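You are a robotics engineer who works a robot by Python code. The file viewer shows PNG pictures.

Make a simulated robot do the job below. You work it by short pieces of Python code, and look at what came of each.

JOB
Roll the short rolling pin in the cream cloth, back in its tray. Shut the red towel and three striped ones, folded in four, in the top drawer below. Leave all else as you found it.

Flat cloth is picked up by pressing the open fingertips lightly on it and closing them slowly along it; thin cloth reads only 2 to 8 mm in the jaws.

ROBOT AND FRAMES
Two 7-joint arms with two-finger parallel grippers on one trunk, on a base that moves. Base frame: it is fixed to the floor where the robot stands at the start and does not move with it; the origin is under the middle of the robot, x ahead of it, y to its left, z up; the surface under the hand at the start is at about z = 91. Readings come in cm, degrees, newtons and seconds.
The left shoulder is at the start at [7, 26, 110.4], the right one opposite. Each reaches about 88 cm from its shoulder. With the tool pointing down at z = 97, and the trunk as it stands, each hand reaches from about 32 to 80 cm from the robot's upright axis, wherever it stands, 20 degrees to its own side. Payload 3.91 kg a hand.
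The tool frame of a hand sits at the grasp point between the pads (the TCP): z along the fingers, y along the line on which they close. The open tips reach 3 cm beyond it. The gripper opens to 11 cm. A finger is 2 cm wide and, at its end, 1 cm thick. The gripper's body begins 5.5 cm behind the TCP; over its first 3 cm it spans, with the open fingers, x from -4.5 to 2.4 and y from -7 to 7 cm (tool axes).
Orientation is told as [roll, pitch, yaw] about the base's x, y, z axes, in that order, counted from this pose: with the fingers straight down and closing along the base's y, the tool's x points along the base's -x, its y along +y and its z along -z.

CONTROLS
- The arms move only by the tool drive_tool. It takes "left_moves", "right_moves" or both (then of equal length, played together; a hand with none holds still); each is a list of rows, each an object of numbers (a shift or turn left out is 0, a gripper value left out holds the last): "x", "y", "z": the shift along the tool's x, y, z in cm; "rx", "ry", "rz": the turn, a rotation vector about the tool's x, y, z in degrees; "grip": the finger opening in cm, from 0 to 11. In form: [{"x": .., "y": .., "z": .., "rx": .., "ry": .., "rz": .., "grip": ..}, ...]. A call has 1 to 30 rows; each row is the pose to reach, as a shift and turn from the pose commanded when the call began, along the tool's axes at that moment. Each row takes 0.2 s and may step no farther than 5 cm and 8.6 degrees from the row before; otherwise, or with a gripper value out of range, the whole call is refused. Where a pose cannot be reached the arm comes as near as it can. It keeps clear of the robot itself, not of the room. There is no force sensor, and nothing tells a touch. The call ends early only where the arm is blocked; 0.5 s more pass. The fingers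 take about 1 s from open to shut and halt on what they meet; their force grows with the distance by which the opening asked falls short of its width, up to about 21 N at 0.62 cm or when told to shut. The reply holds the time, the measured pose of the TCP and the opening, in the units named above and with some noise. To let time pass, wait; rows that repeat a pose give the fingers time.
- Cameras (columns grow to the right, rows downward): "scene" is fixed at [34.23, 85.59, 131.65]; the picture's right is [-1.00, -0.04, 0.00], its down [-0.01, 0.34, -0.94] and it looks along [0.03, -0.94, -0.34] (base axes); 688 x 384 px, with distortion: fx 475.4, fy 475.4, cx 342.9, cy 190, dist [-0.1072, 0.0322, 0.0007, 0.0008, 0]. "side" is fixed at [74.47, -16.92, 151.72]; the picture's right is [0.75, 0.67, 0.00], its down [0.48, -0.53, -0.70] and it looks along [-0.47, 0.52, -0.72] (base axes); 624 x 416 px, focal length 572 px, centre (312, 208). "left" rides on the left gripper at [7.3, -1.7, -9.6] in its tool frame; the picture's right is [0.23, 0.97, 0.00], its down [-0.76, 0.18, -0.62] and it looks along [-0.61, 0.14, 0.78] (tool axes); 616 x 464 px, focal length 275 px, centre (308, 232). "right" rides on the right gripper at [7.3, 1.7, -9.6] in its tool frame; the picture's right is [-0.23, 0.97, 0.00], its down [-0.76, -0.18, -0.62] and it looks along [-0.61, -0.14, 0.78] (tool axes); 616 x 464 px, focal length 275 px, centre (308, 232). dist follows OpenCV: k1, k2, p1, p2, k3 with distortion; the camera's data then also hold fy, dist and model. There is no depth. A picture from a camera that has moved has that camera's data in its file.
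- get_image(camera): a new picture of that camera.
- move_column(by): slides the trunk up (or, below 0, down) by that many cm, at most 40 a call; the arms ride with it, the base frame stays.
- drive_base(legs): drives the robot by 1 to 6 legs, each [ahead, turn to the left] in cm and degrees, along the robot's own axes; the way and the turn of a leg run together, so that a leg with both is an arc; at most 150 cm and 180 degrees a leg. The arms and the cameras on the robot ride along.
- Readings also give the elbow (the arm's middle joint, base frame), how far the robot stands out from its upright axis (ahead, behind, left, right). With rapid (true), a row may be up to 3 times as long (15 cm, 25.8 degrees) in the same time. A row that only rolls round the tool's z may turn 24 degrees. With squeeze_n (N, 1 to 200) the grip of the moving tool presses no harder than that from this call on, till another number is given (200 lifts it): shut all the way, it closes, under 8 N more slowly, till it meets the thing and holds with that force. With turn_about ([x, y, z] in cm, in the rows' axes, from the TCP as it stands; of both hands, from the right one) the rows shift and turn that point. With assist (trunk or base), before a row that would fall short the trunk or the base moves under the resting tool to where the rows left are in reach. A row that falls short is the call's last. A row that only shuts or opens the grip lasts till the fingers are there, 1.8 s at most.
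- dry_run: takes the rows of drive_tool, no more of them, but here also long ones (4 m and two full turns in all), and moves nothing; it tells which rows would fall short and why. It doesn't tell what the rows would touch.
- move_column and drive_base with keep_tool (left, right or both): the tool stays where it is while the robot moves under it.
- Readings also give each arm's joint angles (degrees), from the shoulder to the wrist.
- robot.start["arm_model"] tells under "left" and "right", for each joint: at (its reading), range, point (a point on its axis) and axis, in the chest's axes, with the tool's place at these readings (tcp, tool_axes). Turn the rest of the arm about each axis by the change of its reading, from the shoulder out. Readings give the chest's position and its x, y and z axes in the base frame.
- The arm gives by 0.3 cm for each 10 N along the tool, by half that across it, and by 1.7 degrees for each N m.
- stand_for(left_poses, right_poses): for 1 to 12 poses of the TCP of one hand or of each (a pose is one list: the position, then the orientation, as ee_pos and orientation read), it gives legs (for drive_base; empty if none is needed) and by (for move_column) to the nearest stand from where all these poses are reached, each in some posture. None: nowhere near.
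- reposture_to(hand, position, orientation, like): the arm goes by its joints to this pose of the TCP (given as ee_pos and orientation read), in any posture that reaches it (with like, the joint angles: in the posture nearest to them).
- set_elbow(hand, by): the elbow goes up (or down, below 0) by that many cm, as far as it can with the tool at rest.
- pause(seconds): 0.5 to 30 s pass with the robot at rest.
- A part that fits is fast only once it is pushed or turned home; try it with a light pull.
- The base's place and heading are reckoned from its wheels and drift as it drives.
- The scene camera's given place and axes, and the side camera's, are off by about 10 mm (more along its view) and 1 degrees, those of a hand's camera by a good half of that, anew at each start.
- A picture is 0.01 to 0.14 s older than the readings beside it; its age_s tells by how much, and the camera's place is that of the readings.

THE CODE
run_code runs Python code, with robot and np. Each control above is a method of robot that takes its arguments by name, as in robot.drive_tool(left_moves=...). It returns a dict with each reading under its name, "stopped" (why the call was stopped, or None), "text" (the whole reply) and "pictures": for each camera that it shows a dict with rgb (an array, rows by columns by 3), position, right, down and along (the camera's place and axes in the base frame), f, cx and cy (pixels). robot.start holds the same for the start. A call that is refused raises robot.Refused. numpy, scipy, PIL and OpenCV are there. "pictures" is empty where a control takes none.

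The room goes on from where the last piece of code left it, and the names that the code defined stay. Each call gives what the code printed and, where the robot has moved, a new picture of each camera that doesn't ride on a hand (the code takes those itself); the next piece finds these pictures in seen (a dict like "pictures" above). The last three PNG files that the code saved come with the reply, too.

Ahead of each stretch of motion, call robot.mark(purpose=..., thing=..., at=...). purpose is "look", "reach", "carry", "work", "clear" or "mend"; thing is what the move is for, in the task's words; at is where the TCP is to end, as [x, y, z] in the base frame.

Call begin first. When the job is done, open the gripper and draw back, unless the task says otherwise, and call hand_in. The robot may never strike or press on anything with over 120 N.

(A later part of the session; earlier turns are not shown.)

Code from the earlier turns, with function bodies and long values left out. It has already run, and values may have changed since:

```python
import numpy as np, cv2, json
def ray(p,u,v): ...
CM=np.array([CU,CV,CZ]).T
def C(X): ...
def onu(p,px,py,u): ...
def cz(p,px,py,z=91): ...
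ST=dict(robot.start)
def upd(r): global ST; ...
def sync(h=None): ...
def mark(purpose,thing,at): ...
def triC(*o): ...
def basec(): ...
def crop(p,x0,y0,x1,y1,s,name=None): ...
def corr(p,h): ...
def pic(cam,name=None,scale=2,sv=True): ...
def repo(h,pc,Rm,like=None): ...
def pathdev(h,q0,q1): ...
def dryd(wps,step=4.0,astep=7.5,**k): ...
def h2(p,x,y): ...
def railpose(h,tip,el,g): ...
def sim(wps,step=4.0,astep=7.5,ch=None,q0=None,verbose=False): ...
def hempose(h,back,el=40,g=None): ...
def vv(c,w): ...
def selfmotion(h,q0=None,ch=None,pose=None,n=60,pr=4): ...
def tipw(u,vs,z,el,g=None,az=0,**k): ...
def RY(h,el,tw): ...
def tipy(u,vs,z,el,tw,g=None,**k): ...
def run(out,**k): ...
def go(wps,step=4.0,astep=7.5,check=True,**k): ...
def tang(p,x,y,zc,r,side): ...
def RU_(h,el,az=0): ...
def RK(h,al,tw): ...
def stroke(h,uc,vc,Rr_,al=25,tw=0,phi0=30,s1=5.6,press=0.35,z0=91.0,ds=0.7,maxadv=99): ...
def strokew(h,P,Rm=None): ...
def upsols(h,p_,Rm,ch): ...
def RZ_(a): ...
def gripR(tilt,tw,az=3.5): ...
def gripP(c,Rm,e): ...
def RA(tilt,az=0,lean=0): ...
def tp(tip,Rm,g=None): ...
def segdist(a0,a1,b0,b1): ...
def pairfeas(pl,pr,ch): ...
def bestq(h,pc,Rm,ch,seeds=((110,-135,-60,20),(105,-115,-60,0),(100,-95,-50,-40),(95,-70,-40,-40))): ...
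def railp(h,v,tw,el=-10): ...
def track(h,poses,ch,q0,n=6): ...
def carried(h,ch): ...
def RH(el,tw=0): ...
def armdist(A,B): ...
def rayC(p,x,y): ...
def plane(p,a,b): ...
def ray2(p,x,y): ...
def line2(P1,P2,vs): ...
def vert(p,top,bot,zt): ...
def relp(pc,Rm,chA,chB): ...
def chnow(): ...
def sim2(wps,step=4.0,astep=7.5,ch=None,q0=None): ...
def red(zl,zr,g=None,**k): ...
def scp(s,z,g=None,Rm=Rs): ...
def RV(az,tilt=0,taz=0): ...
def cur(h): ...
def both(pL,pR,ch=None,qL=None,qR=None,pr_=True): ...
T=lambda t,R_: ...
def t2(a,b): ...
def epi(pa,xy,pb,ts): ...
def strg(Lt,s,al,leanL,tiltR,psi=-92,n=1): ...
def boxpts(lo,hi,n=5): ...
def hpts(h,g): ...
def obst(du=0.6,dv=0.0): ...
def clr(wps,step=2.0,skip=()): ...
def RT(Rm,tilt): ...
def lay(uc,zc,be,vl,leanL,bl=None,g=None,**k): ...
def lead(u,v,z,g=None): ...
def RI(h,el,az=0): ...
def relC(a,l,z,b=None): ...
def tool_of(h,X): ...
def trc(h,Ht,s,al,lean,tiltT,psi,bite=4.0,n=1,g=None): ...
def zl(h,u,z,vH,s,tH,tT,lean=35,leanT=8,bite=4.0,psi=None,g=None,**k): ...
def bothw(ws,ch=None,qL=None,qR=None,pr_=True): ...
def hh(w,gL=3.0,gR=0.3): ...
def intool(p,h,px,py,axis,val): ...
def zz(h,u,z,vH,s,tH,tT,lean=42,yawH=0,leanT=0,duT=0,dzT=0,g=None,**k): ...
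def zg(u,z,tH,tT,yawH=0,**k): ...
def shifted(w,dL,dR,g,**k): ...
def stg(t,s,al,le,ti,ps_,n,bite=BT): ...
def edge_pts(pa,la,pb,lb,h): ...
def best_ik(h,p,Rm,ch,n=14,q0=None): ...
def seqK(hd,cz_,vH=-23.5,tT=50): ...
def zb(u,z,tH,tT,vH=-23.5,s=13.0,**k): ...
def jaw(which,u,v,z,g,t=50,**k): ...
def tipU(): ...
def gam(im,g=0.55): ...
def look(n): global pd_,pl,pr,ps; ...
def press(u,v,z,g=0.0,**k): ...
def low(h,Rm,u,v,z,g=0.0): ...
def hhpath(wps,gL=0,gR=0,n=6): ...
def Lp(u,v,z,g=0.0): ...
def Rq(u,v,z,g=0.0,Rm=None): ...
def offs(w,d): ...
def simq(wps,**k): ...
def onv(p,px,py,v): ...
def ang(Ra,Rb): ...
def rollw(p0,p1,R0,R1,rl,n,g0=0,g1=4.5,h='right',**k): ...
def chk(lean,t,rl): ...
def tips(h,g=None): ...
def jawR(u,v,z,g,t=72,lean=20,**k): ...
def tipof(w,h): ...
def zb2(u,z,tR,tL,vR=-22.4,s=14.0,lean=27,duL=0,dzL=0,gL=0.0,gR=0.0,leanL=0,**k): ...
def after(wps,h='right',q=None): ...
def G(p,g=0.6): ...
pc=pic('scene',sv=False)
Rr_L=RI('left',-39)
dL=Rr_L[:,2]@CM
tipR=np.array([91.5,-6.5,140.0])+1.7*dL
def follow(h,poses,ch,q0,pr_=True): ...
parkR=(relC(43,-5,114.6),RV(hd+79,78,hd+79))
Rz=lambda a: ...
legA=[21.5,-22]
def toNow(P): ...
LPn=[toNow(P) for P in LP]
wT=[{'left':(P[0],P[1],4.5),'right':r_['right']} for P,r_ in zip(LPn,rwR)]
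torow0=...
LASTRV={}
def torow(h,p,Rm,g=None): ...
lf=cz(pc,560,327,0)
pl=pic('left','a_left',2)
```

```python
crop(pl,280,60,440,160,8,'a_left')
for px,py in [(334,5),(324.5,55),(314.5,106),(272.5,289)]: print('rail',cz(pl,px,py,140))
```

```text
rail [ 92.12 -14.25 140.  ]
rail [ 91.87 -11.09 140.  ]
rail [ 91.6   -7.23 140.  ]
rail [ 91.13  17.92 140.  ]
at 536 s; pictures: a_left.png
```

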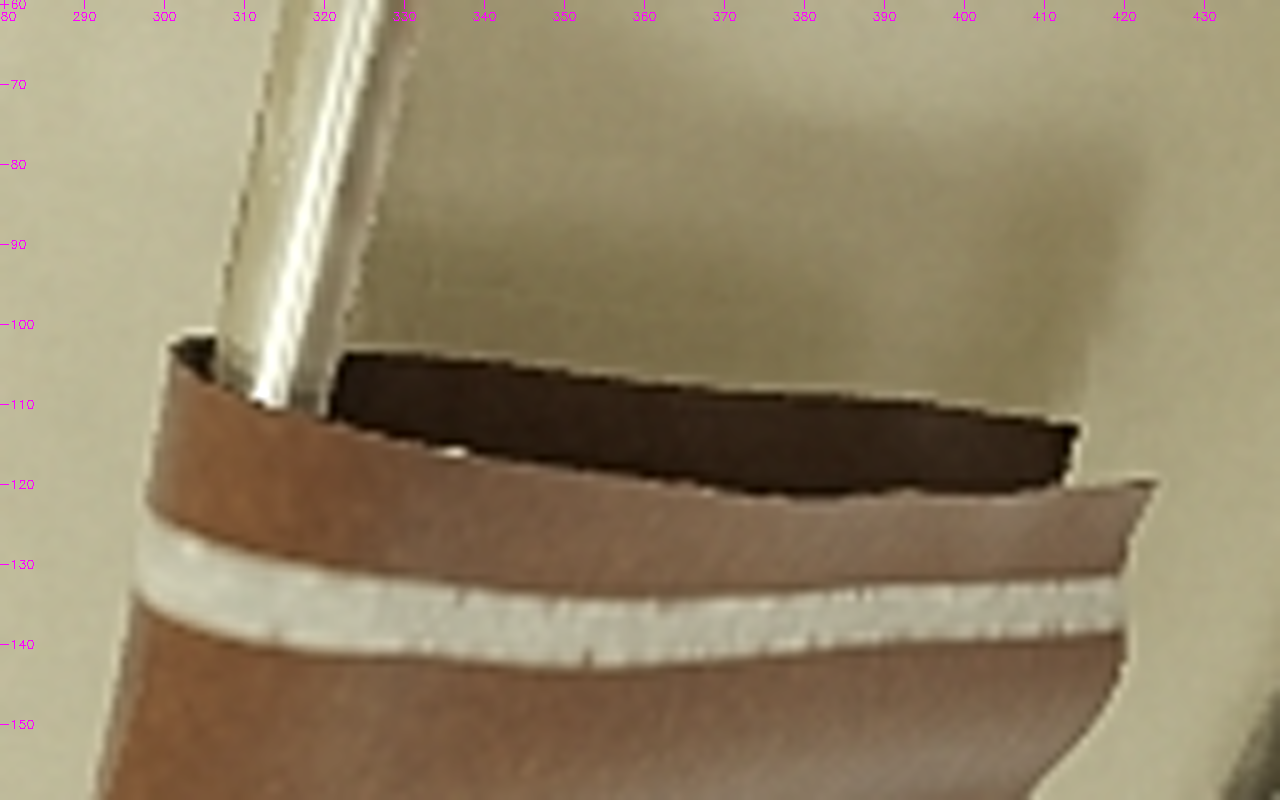

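```python
print(cz(pl,301,102,140.85),cz(pl,313.5,110,140.7),cz(pl,323,60,140),cz(pl,314.6,100,140))
print('stripe',cz(pl,297,129,140.85),cz(pl,310,134.5,140.7))
print('front hem',onu(pl,424,119.8,90.8),onu(pl,424,119.8,91.2),'back hem',onu(pl,414,112.5,92.6),onu(pl,414,112.5,92.2))
print('front edge',onu(pl,350,117.5,90.7),onu(pl,380,121.5,90.7),'back',onu(pl,350,105.8,92.5),onu(pl,380,108.5,92.5))
```

```text
[ 92.5   -7.23 140.85] [ 90.86  -7.14 140.7 ] [ 91.91 -10.73 140.  ] [ 91.77  -7.68 140.  ]
stripe [ 92.27  -4.9  140.85] [ 90.55  -5.11 140.7 ]
front hem [ 90.8   -6.27 121.23] [ 91.2   -6.11 120.42] back hem [ 92.6   -6.53 121.18] [ 92.2   -6.67 121.91]
front edge [ 90.7   -6.58 135.9 ] [ 90.7   -6.15 130.78] back [ 92.5   -7.08 134.3 ] [ 92.5   -6.92 129.07]
at 536 s; pictures: none, as the robot has not moved
```

```python
railc=np.array([91.7,-5.3,140.0])+np.array([0.15,0.1,-0.2])
wA=[{'left':tp(railc-5*dL,Rr_L,4.5),'step':3.0},{'left':tp(railc+1.7*dL,Rr_L,4.5),'step':1.4}]
print(dryd(wA))
mark('reach','brown striped towel',wA[-1]['left'][0])
go(wA)
print(cur('left')[0]+3*dL,ST['left_joint angles'],ST['stopped'])
pl=pic('left',sv=False);crop(pl,200,60,460,320,4,'a_left')
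```

```text
(8, 'every row is in reach')
[ 93.16  -5.15 138.67] [114.7, 9.2, -120.5, 43.1, -50.2, 1.7, -134.4] None
at 539 s; pictures: scene, side, a_left.png
```

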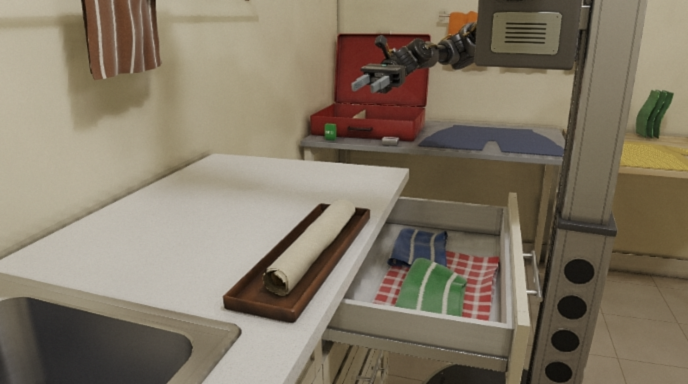

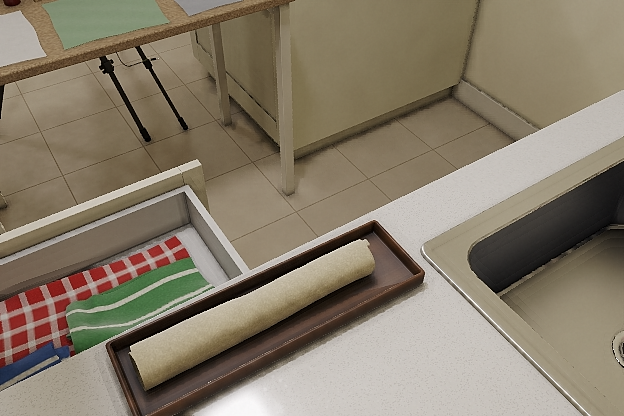

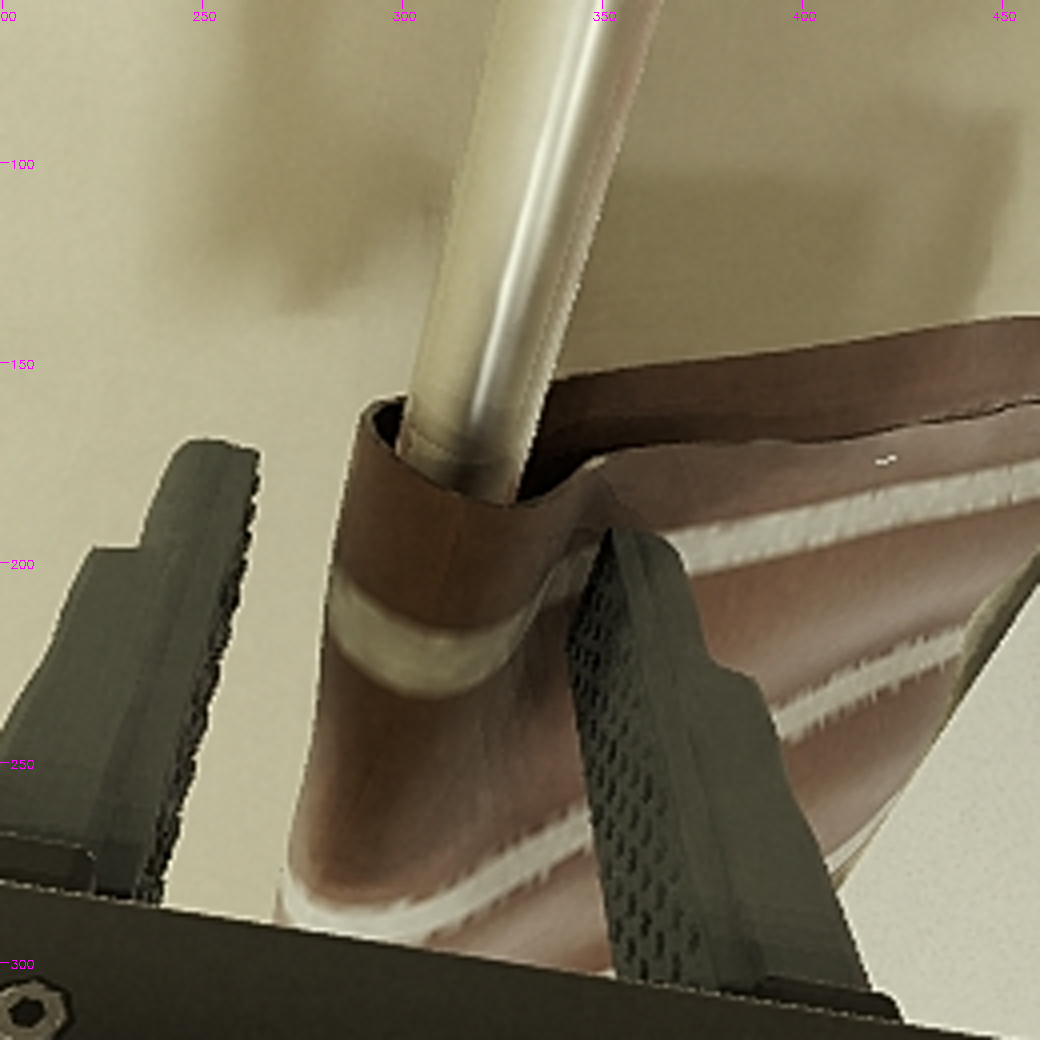

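```python
def railtool(p,h,pts,D=1.36):
    for (xl,xr,y) in pts:
        a=np.array(ray(p,xl,y));b=np.array(ray(p,xr,y))
        if a.ndim>1: a=a[1];b=b[1]
        a/=np.linalg.norm(a);b/=np.linalg.norm(b)
        c=(a+b)/np.linalg.norm(a+b);th=np.arccos(a@b)
        X=np.array(p['position'])+c*D/2/np.sin(th/2)*0.985
        print(np.round(C(X),2),np.round(tool_of(h,C(X)),2))
print(ray(pl,300,160))
railtool(pl,'left',[(301,336.5,160),(313,353,100),(320.5,365,60)])
print(cz(pl,319,160,140),tool_of('left',cz(pl,319,160,140)))
print('edge',tool_of('left',cz(pl,316,185,140.6)))
```

```text
(array([ 77.98, -34.56, 147.9 ]), array([ 0.76,  0.21, -0.62]))
[ 91.19  -8.44 140.69] [ 3.29 -0.33  0.19]
[ 91.36 -10.55 140.61] [ 5.39 -0.39  0.36]
[ 91.22 -11.74 140.81] [ 6.59 -0.45  0.13]
[ 91.82  -8.06 140.  ] [ 2.9  -0.19  1.11]
edge [ 2.26 -0.17  0.14]
at 539 s; pictures: none, as the robot has not moved
```

```python
P_=tp(railc+1.7*dL,Rr_L,0.0)
mark('reach','brown striped towel',P_[0])
go([{'left':P_}],squeeze_n=8)
print(ST['left_gripper_width'],ST['stopped'])
pl=pic('left',sv=False);crop(pl,200,60,460,320,4,'a_left')
```

```text
1.7 None
at 542 s; pictures: scene, side, a_left.png
```

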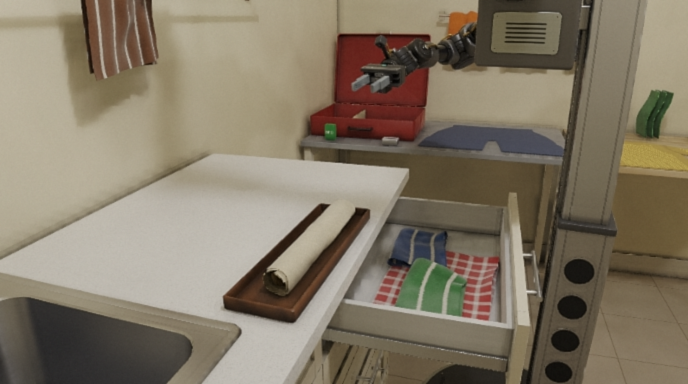

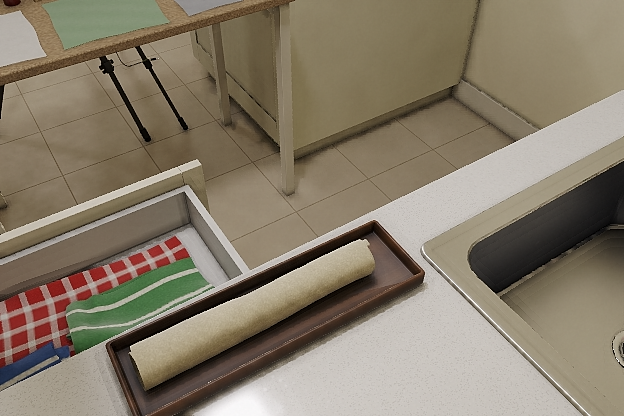

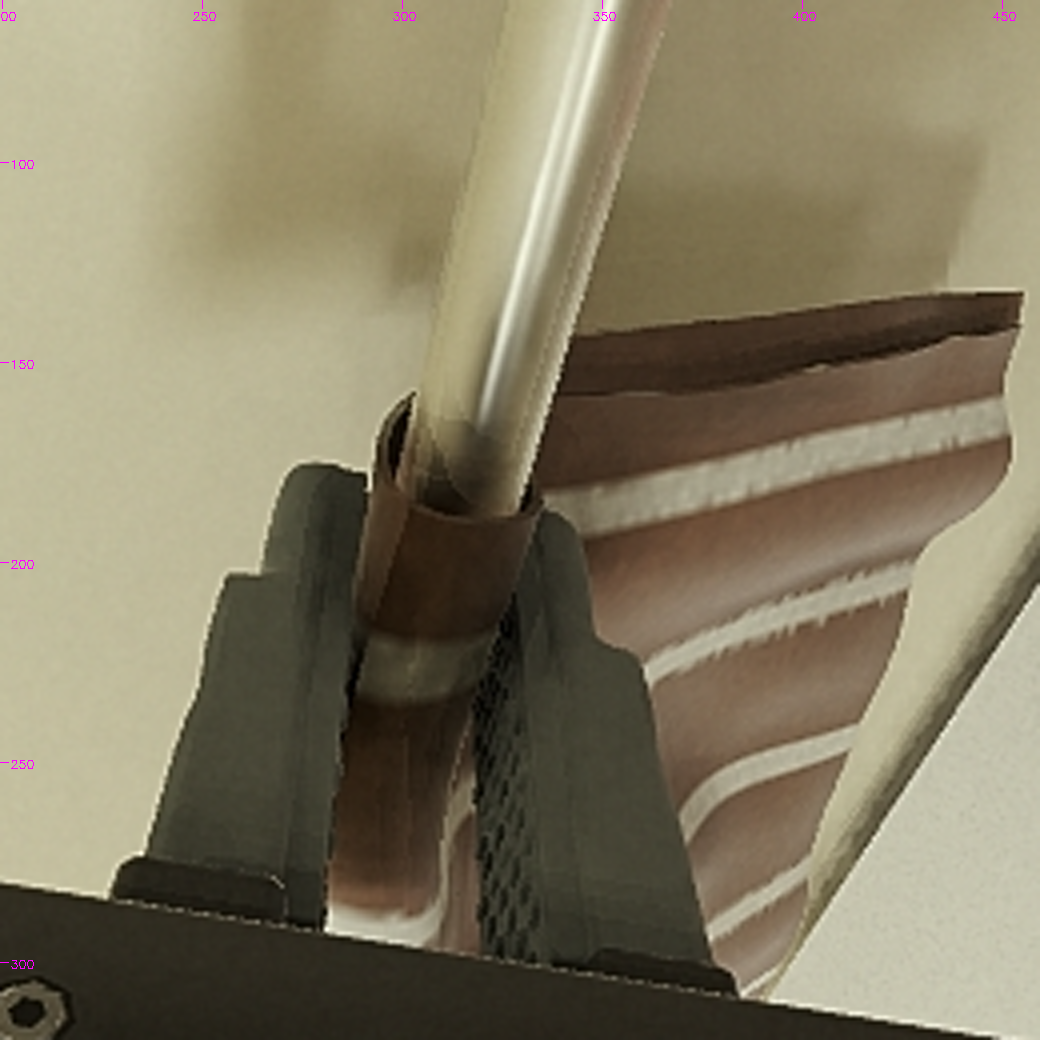

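```python
wB=[{'left':tp(railc+0.5*dL,Rr_L,0.0),'n':3},{'left':tp(railc-2.4*dL,Rr_L,0.0),'n':14}]
mark('work','brown striped towel',wB[-1]['left'][0])
go(wB)
print(ST['left_gripper_width'],ST['stopped'])
pl=pic('left',sv=False);crop(pl,200,60,460,320,4,'a_left')
```

```text
0.3 None
at 546 s; pictures: scene, side, a_left.png
```

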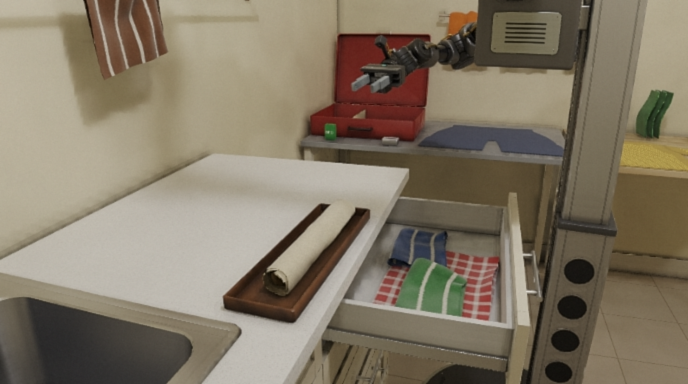

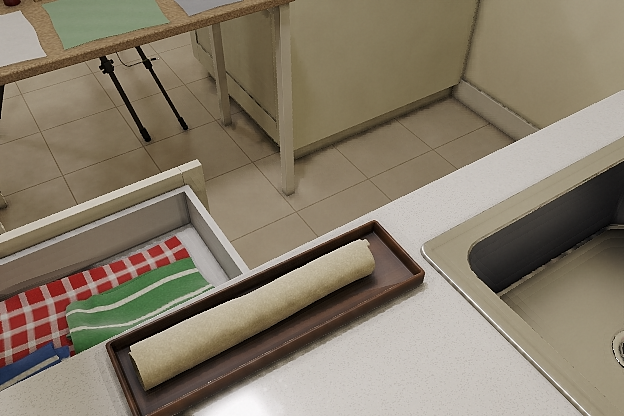

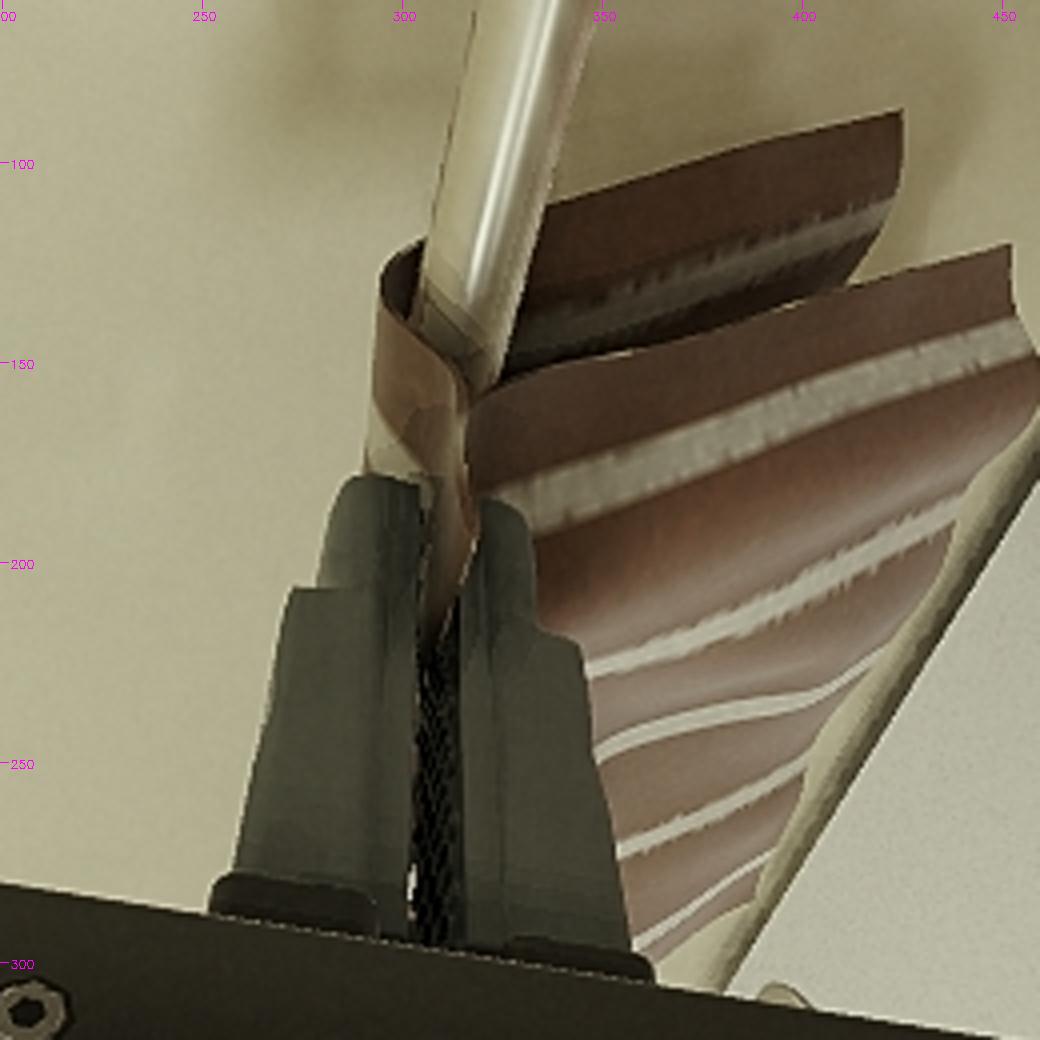

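```python
wC=[{'left':(np.array([84.0,-4.8,145.8]),RI('left',-40),0.0),'step':1.5},
    {'left':(np.array([78.5,-3.8,147.2]),RI('left',-45),0.0),'step':2.0},
    {'left':(np.array([67.0,-3.0,143.0]),RI('left',-58,-2),0.0),'step':2.0},
    {'left':(np.array([55.0,-7.0,133.5]),RI('left',-76,-8),0.0),'step':2.4}]
print(dryd(wC))
mark('carry','brown striped towel',wC[-1]['left'][0])
go(wC,squeeze_n=200)
print(ST['left_gripper_width'],ST['stopped'],ST['left_joint angles'])
pl=pic('left','a_left',2);pr=pic('right','a_right',2)
```

```text
(21, 'every row is in reach')
0.3 None [133.0, 26.4, -112.3, 118.9, -69.2, 18.5, -92.2]
at 554 s; pictures: scene, side, a_left.png, a_right.png
```

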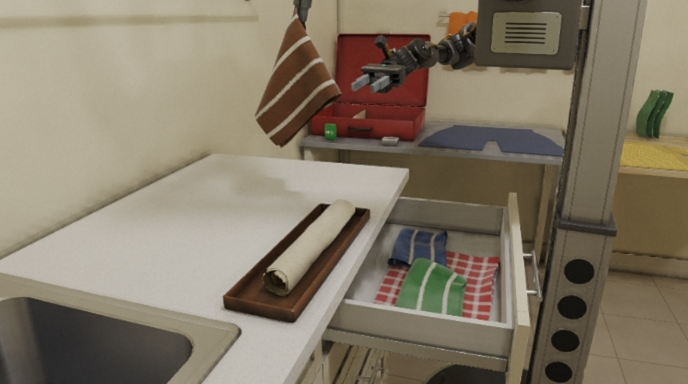

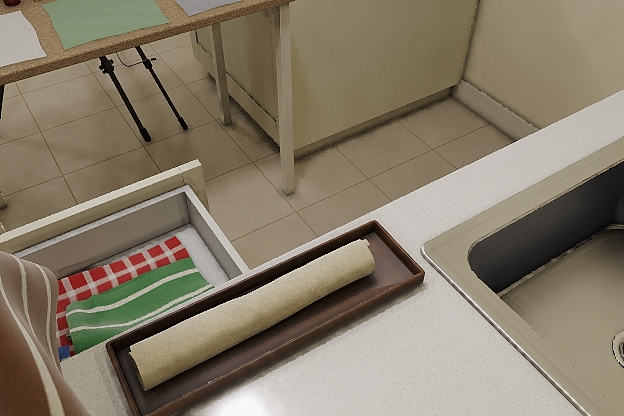

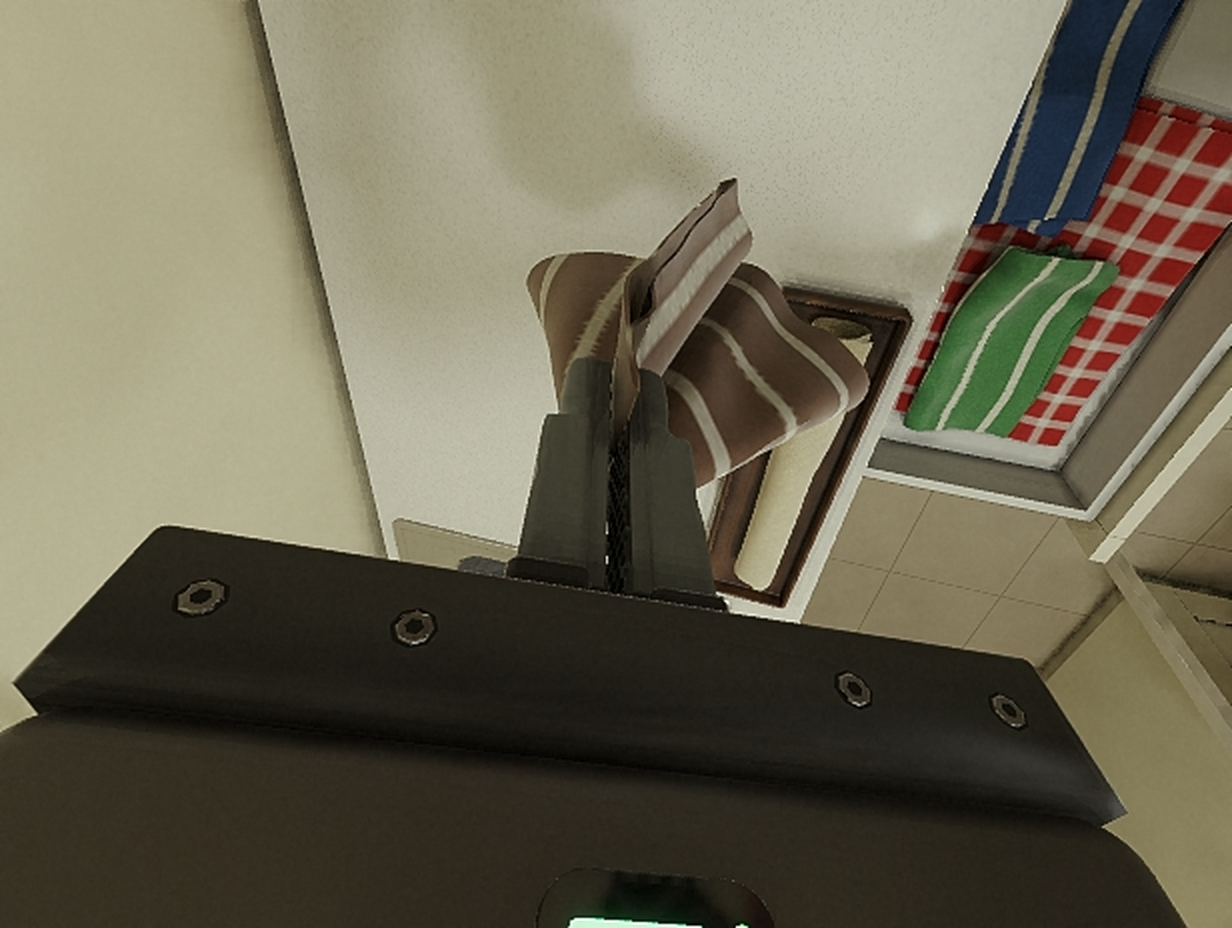

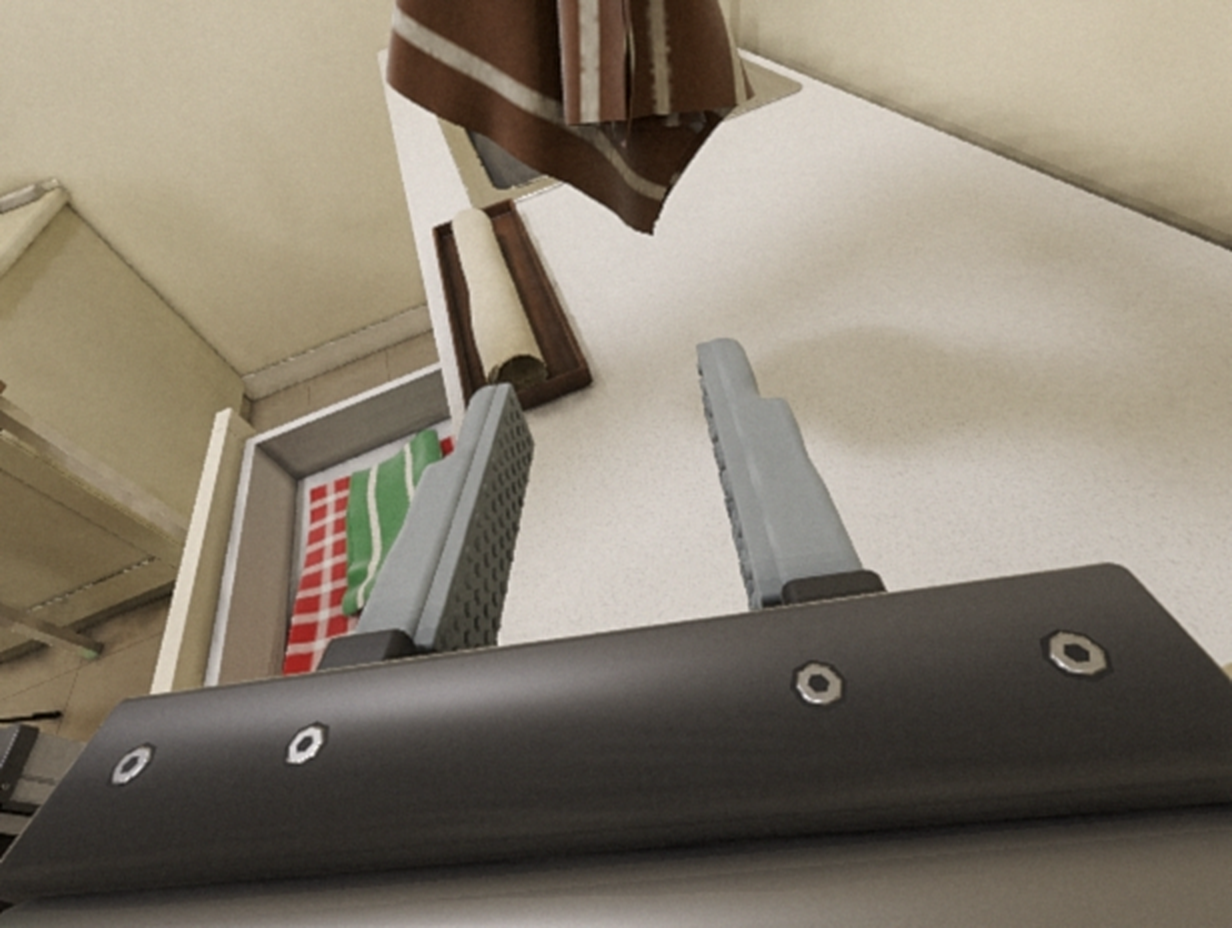

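```python
mark('carry','brown striped towel',np.array([21.8,-0.6,120.0]))
r=robot.drive_base(legs=[[-22,22]]);upd(r);sync()
print(r['stopped'],basec(),cur('left')[0],cur('right')[0])
hd=basec()[2];Ht=relC(44,10,117);psi0=hd-101
wD=[{'left':tp(Ht,RV(psi0),0.0)}]
print(Ht,psi0,np.array(hhpath(wD,0.3,4.5)),dryd(wD,step=2.0))
pl=pic('left','a_left',2)
```

```text
None [-17.5  -23.81  17.2 ] [ 23.87   8.37 133.58] [ 24.49 -15.56 114.88]
[ 21.58  -1.25 117.  ] -83.8 [10.6] (9, 'every row is in reach')
at 558 s; pictures: scene, side, a_left.png
```

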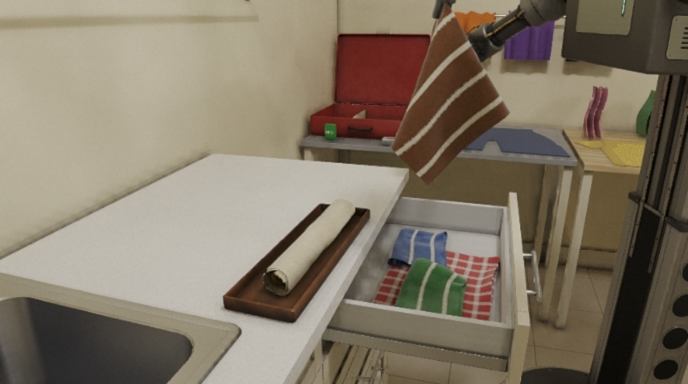

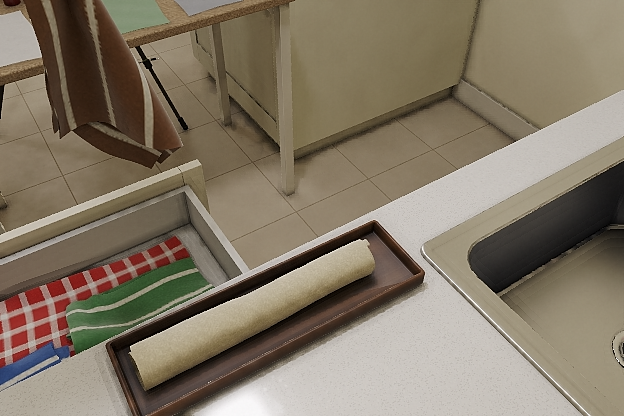

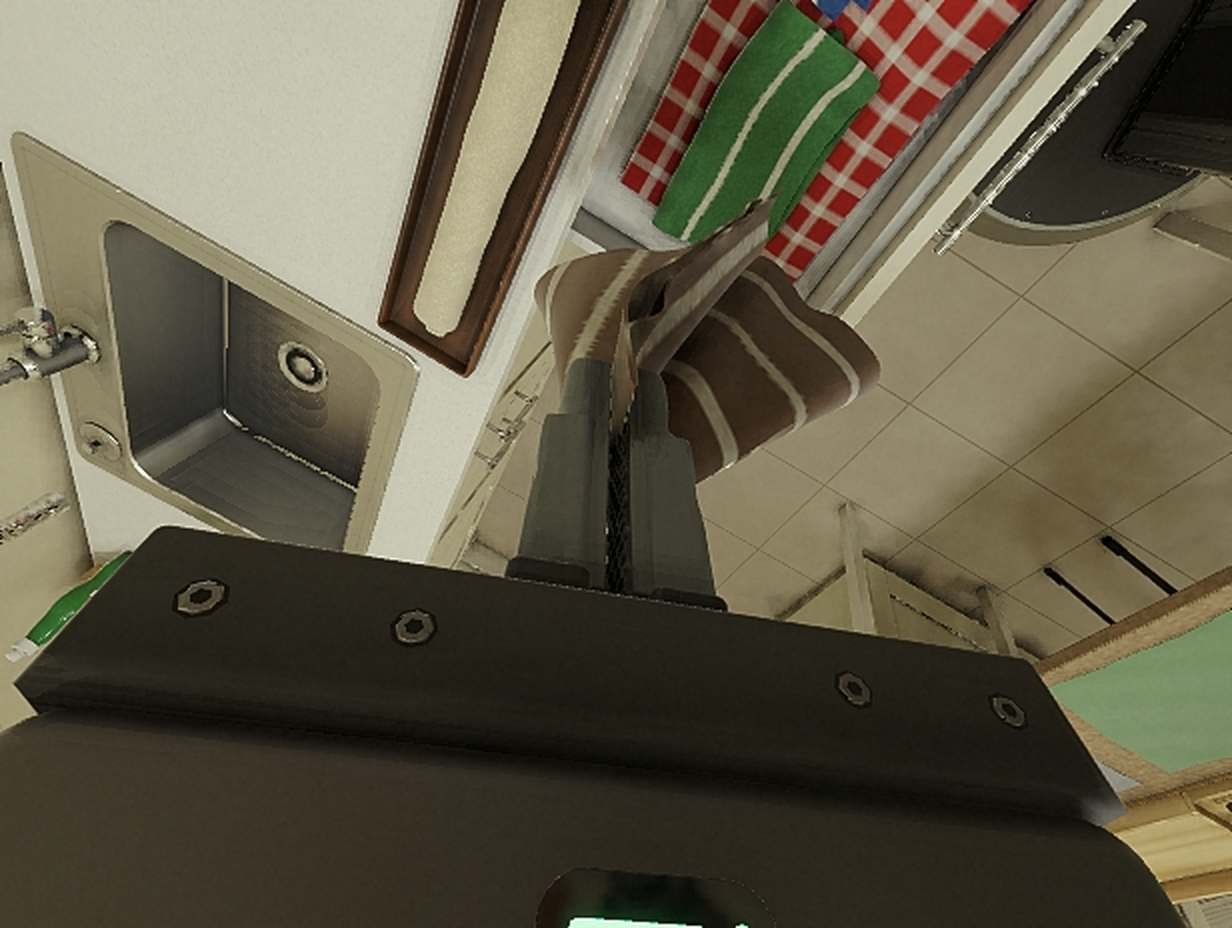

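```python
mark('carry','brown striped towel',wD[-1]['left'][0])
go(wD,step=2.0)
print(ST['left_gripper_width'],ST['stopped'],ST['left_joint angles'],cur('left')[0])
pl=pic('left','a_left',2);pr=pic('right','a_right',2)
```

```text
0.3 None [116.0, 12.8, -113.3, 117.8, -63.1, 14.7, -87.4] [ 21.82  -1.23 119.93]
at 563 s; pictures: scene, side, a_left.png, a_right.png
```

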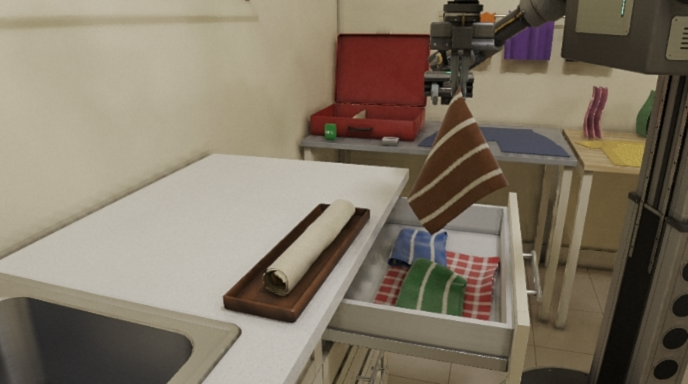

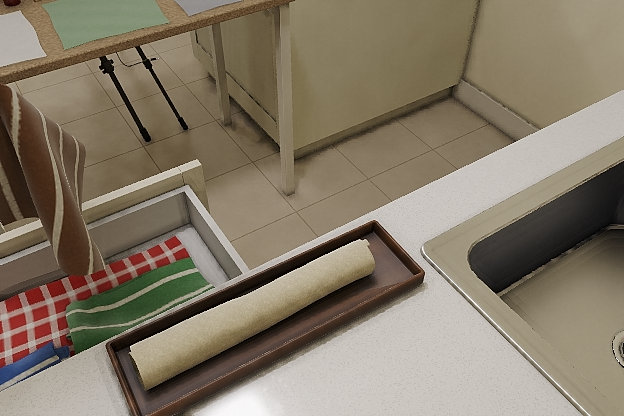

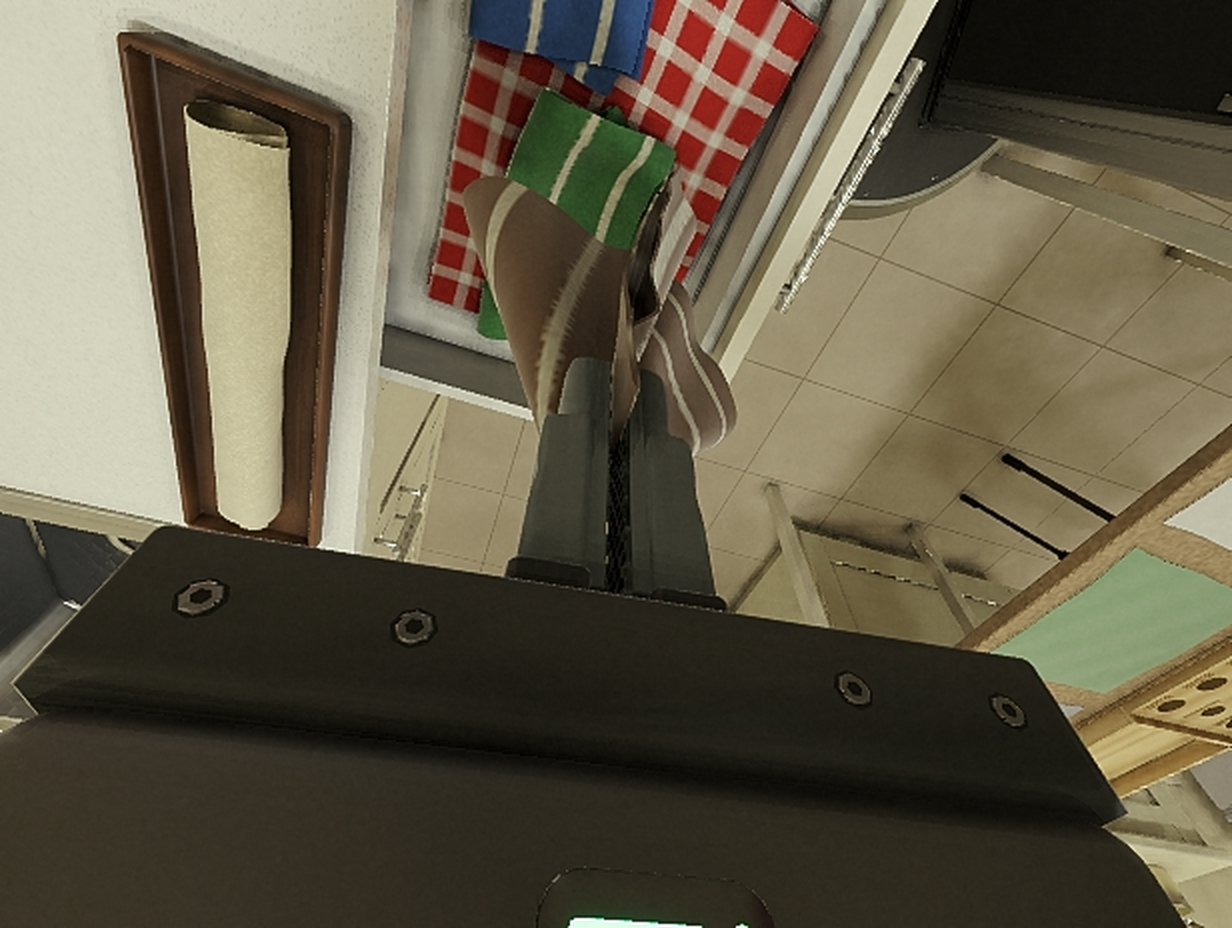

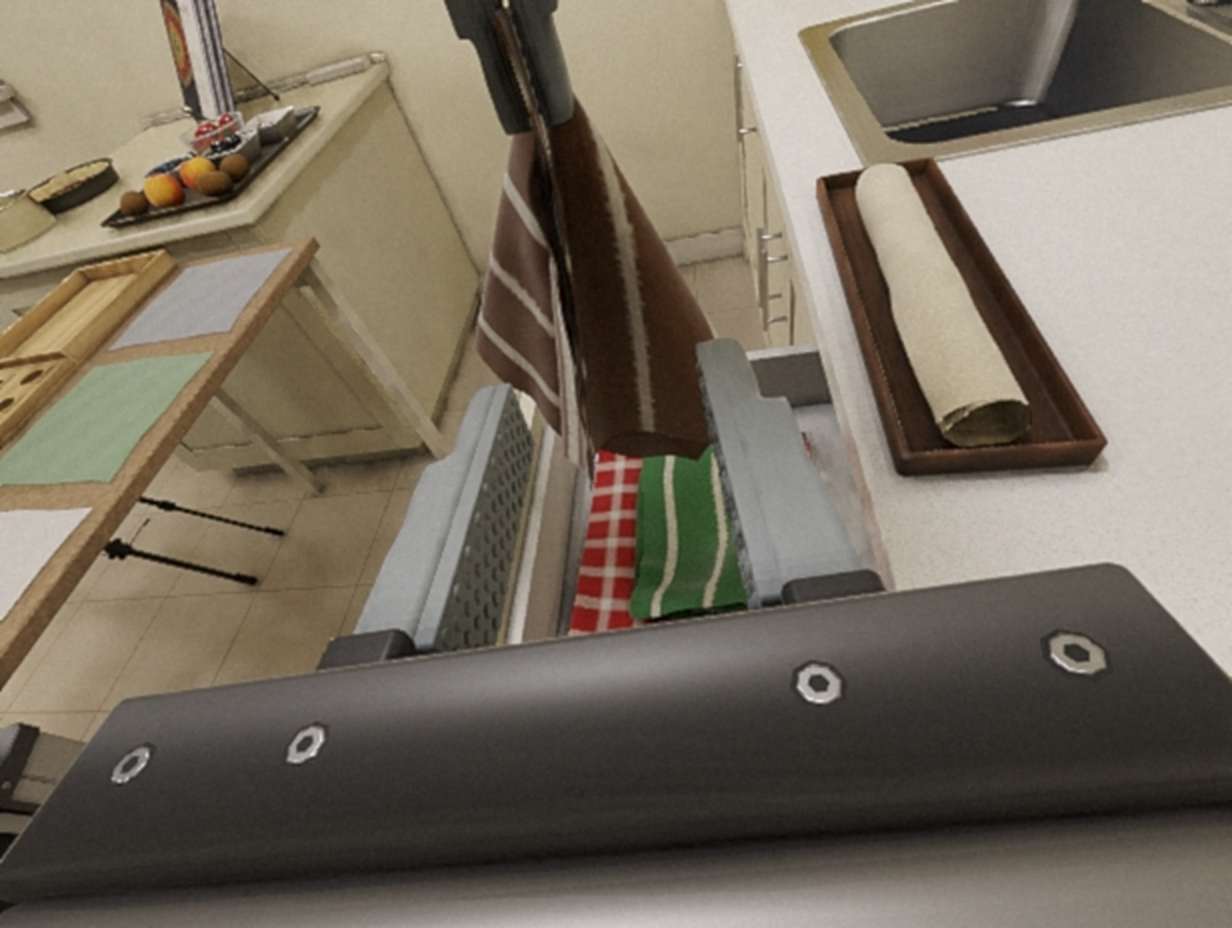

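```python
crop(G(pr,0.5),230,0,370,250,5,'a_right');crop(G(pl,0.6),270,80,380,230,7,'a_left')
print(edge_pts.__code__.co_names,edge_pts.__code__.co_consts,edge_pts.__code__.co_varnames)
for b_ in (3.7,4.2):
    T0=trc('left',Ht,2.9,0,0,80,psi0,bite=b_,g=4.5);print(b_,tipof(T0,'right'),tool_of('left',tipof(T0,'right')))
```

```text
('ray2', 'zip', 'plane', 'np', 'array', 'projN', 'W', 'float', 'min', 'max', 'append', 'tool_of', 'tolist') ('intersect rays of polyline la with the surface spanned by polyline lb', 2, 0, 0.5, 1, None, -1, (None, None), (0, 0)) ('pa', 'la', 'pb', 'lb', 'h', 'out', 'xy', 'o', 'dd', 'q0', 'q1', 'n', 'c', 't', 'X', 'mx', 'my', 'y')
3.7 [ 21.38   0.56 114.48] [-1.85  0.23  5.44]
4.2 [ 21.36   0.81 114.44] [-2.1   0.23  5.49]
at 563 s; pictures: a_right.png, a_left.png
```

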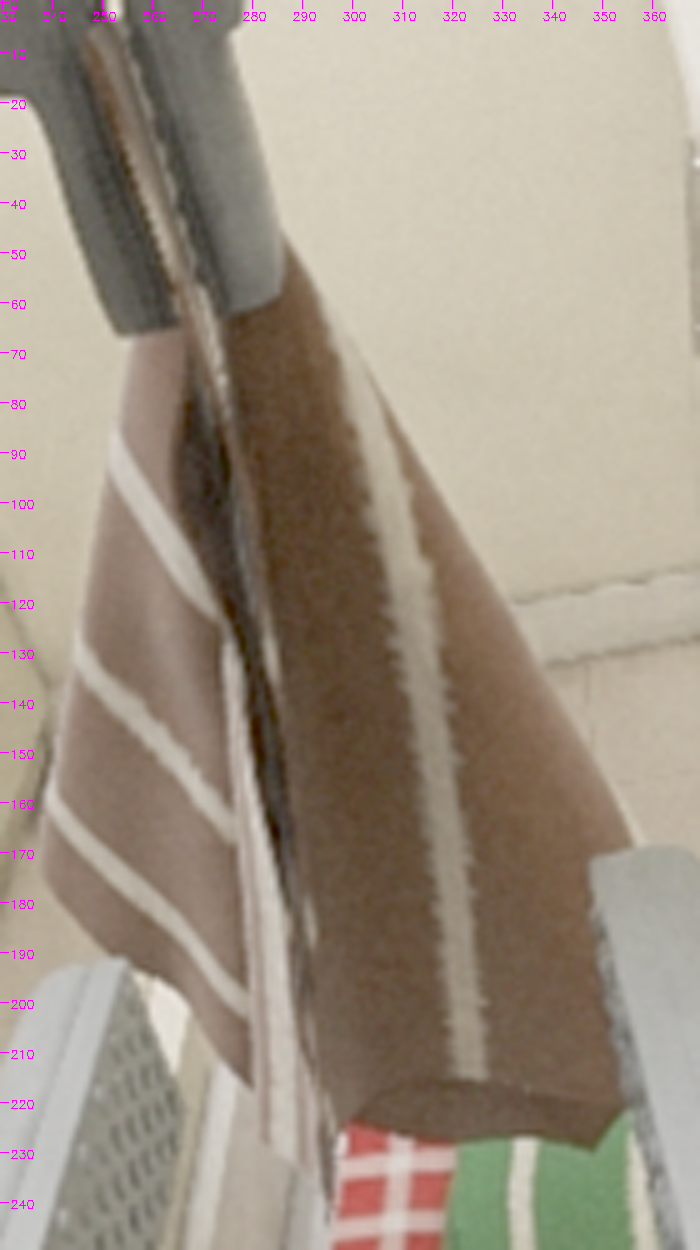

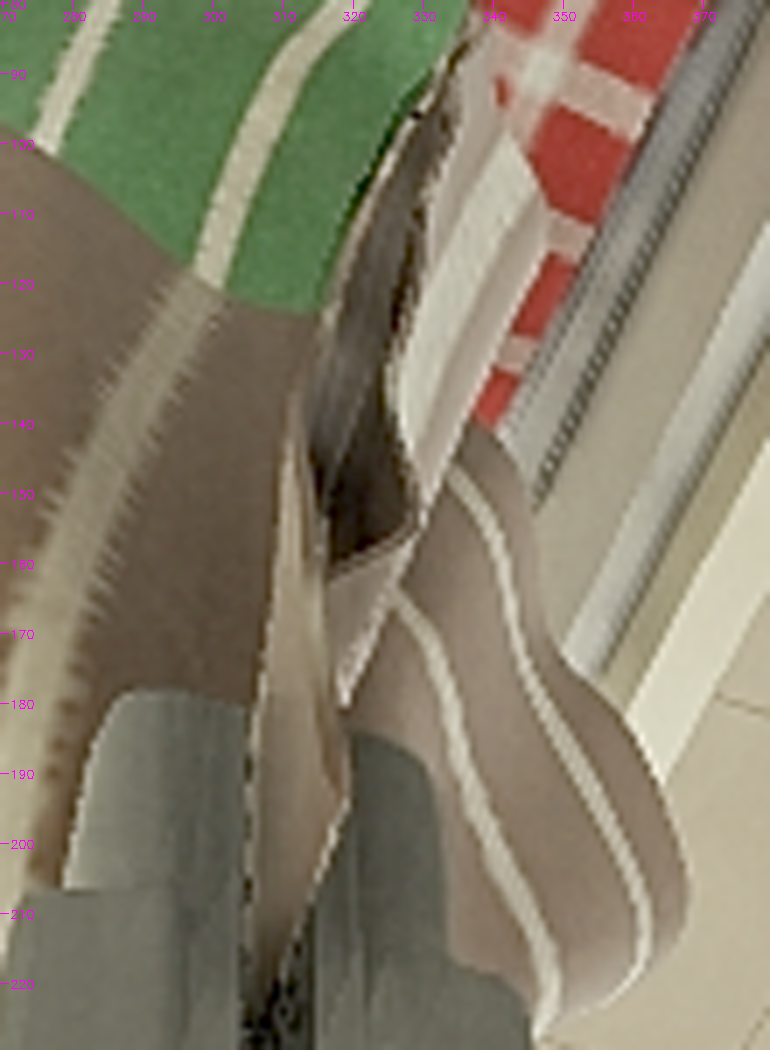

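```python
def tri_lines(pa,la,pb,lb,h):
    from scipy.interpolate import interp1d
    lb=np.array(lb,float);t=np.linspace(0,len(lb)-1,400);B=interp1d(np.arange(len(lb)),lb,axis=0)(t)
    for xy in la:
        best=None
        for b in B[::2]:
            X,e=triC((pa,*xy),(pb,*b))
            if best is None or e[0]<best[0]: best=(e[0],X,b)
        print(xy,np.round(best[2]),np.round(tool_of(h,best[1]),2),round(best[0],2))
print('+u layer');tri_lines(pl,[(316,160),(314,145),(314,135),(320,112),(330,93),(337,82)],pr,[(255,28),(262,45),(272,75),(279,105),(285,135),(291,180),(297,235)],'left')
print('-u layer');tri_lines(pl,[(317,162),(328,154),(326,142),(325,132),(330,108),(336,90)],pr,[(262,50),(266,65),(264,95),(272,118),(280,145),(288,185),(295,243)],'left')
```

```text
+u layer
(316, 160) [272.  74.] [1.92 0.01 3.5 ] 0.11
(314, 145) [272.  75.] [ 2.75 -0.22  3.28] 0.2
(314, 135) [272.  74.] [ 3.3  -0.33  3.03] 0.23
(320, 112) [271.  73.] [ 4.44 -0.43  2.59] 0.16
(330, 93) [273.  78.] [ 5.22 -0.38  2.61] 0.0
(337, 82) [262.  45.] [ 5.95 -0.46  0.75] 0.0
-u layer
(317, 162) [265.  63.] [2.17 0.06 2.74] 0.19
(328, 154) [266.  69.] [2.57 0.3  2.94] 0.0
(326, 142) [265.  60.] [3.37 0.   2.21] 0.05
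(325, 132) [265.  62.] [ 3.8  -0.12  2.16] 0.1
(330, 108) [264.  59.] [ 4.89 -0.27  1.69] 0.07
(336, 90) [266.  64.] [ 5.53 -0.29  1.73] 0.0
at 563 s; pictures: none, as the robot has not moved
```

```python
X,e=triC((pl,337,82),(pr,296,240));print(X,tool_of('left',X),e)
X,e=triC((pl,319,193),(pr,247,8));print(X,tool_of('left',X),e)
X,e=triC((pl,328,154),(pr,264,95));print(X,tool_of('left',X),e)
for px,py in [(316,160),(314,145),(328,154),(325,132)]:
    print(px,py,[np.round(intool(pl,'left',px,py,2,z),2) for z in (4,5,6,7)])
for px,py in [(272,75),(279,105),(264,95),(272,118)]:
    print('r',px,py,[np.round(intool(pr,'left',px,py,0,x),2) for x in (1.5,2.0,2.5)])
```

```text
[ 19.88  -4.72 100.22] [ 3.18  2.32 19.72] [0.35, 0.35]
[ 21.95  -3.38 120.07] [ 2.15  0.11 -0.14] [0.22, 0.22]
[ 21.21  -3.24 115.22] [1.91 0.84 4.71] [0.24, 0.24]
316 160 [array([ 1.69, -0.03,  4.  ]), array([1.26, 0.1 , 5.  ]), array([0.84, 0.23, 6.  ]), array([0.41, 0.36, 7.  ])]
314 145 [array([ 2.45, -0.33,  4.  ]), array([ 2.08, -0.22,  5.  ]), array([ 1.71, -0.11,  6.  ]), array([ 1.34, -0.  ,  7.  ])]
328 154 [array([2.15, 0.5 , 4.  ]), array([1.76, 0.67, 5.  ]), array([1.37, 0.83, 6.  ]), array([0.98, 1.  , 7.  ])]
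325 132 [array([3.21, 0.04, 4.  ]), array([2.89, 0.18, 5.  ]), array([2.58, 0.31, 6.  ]), array([2.27, 0.45, 7.  ])]
r 272 75 [array([1.5 , 0.17, 3.75]), array([2.  , 0.09, 3.58]), array([2.5 , 0.02, 3.4 ])]
r 279 105 [array([1.5 , 0.32, 5.84]), array([2.  , 0.24, 5.62]), array([2.5 , 0.16, 5.39])]
r 264 95 [array([1.5 , 1.15, 4.89]), array([2.  , 1.05, 4.69]), array([2.5 , 0.95, 4.49])]
r 272 118 [array([1.5 , 1.14, 6.68]), array([2.  , 1.04, 6.43]), array([2.5 , 0.94, 6.18])]
at 563 s; pictures: none, as the robot has not moved
```

```python
Ht=cur('left')[0]+3*(cur('left')[1][:,2]@CM);Htc=relC(44,10,117)
print(Ht,Htc)
T0=trc('left',Htc,2.9,0,0,80,psi0,bite=4.0,g=4.5)
dT=T0['right'][1][:,2]@CM
sh=np.array([0.0,0,0])
wE=[{'right':offs(T0['right'],-5.5*dT+sh),'step':3.0},{'right':offs(T0['right'],sh),'step':1.2}]
print(np.array(hhpath(wE,0.3,4.5)),dryd(wE))
mark('reach','brown striped towel',wE[-1]['right'][0])
go(wE)
print(ST['stopped'],tool_of('left',cur('right')[0]+3*dT))
pl=pic('left',sv=False);pr=pic('right','a_right',2);crop(G(pl),220,60,420,260,5,'a_left')
```

```text
[ 21.82  -1.24 116.93] [ 21.58  -1.25 117.  ]
[2.4 1.2] (8, 'every row is in reach')
None [-2.02  0.    5.56]
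at 566 s; pictures: scene, side, a_right.png, a_left.png
```

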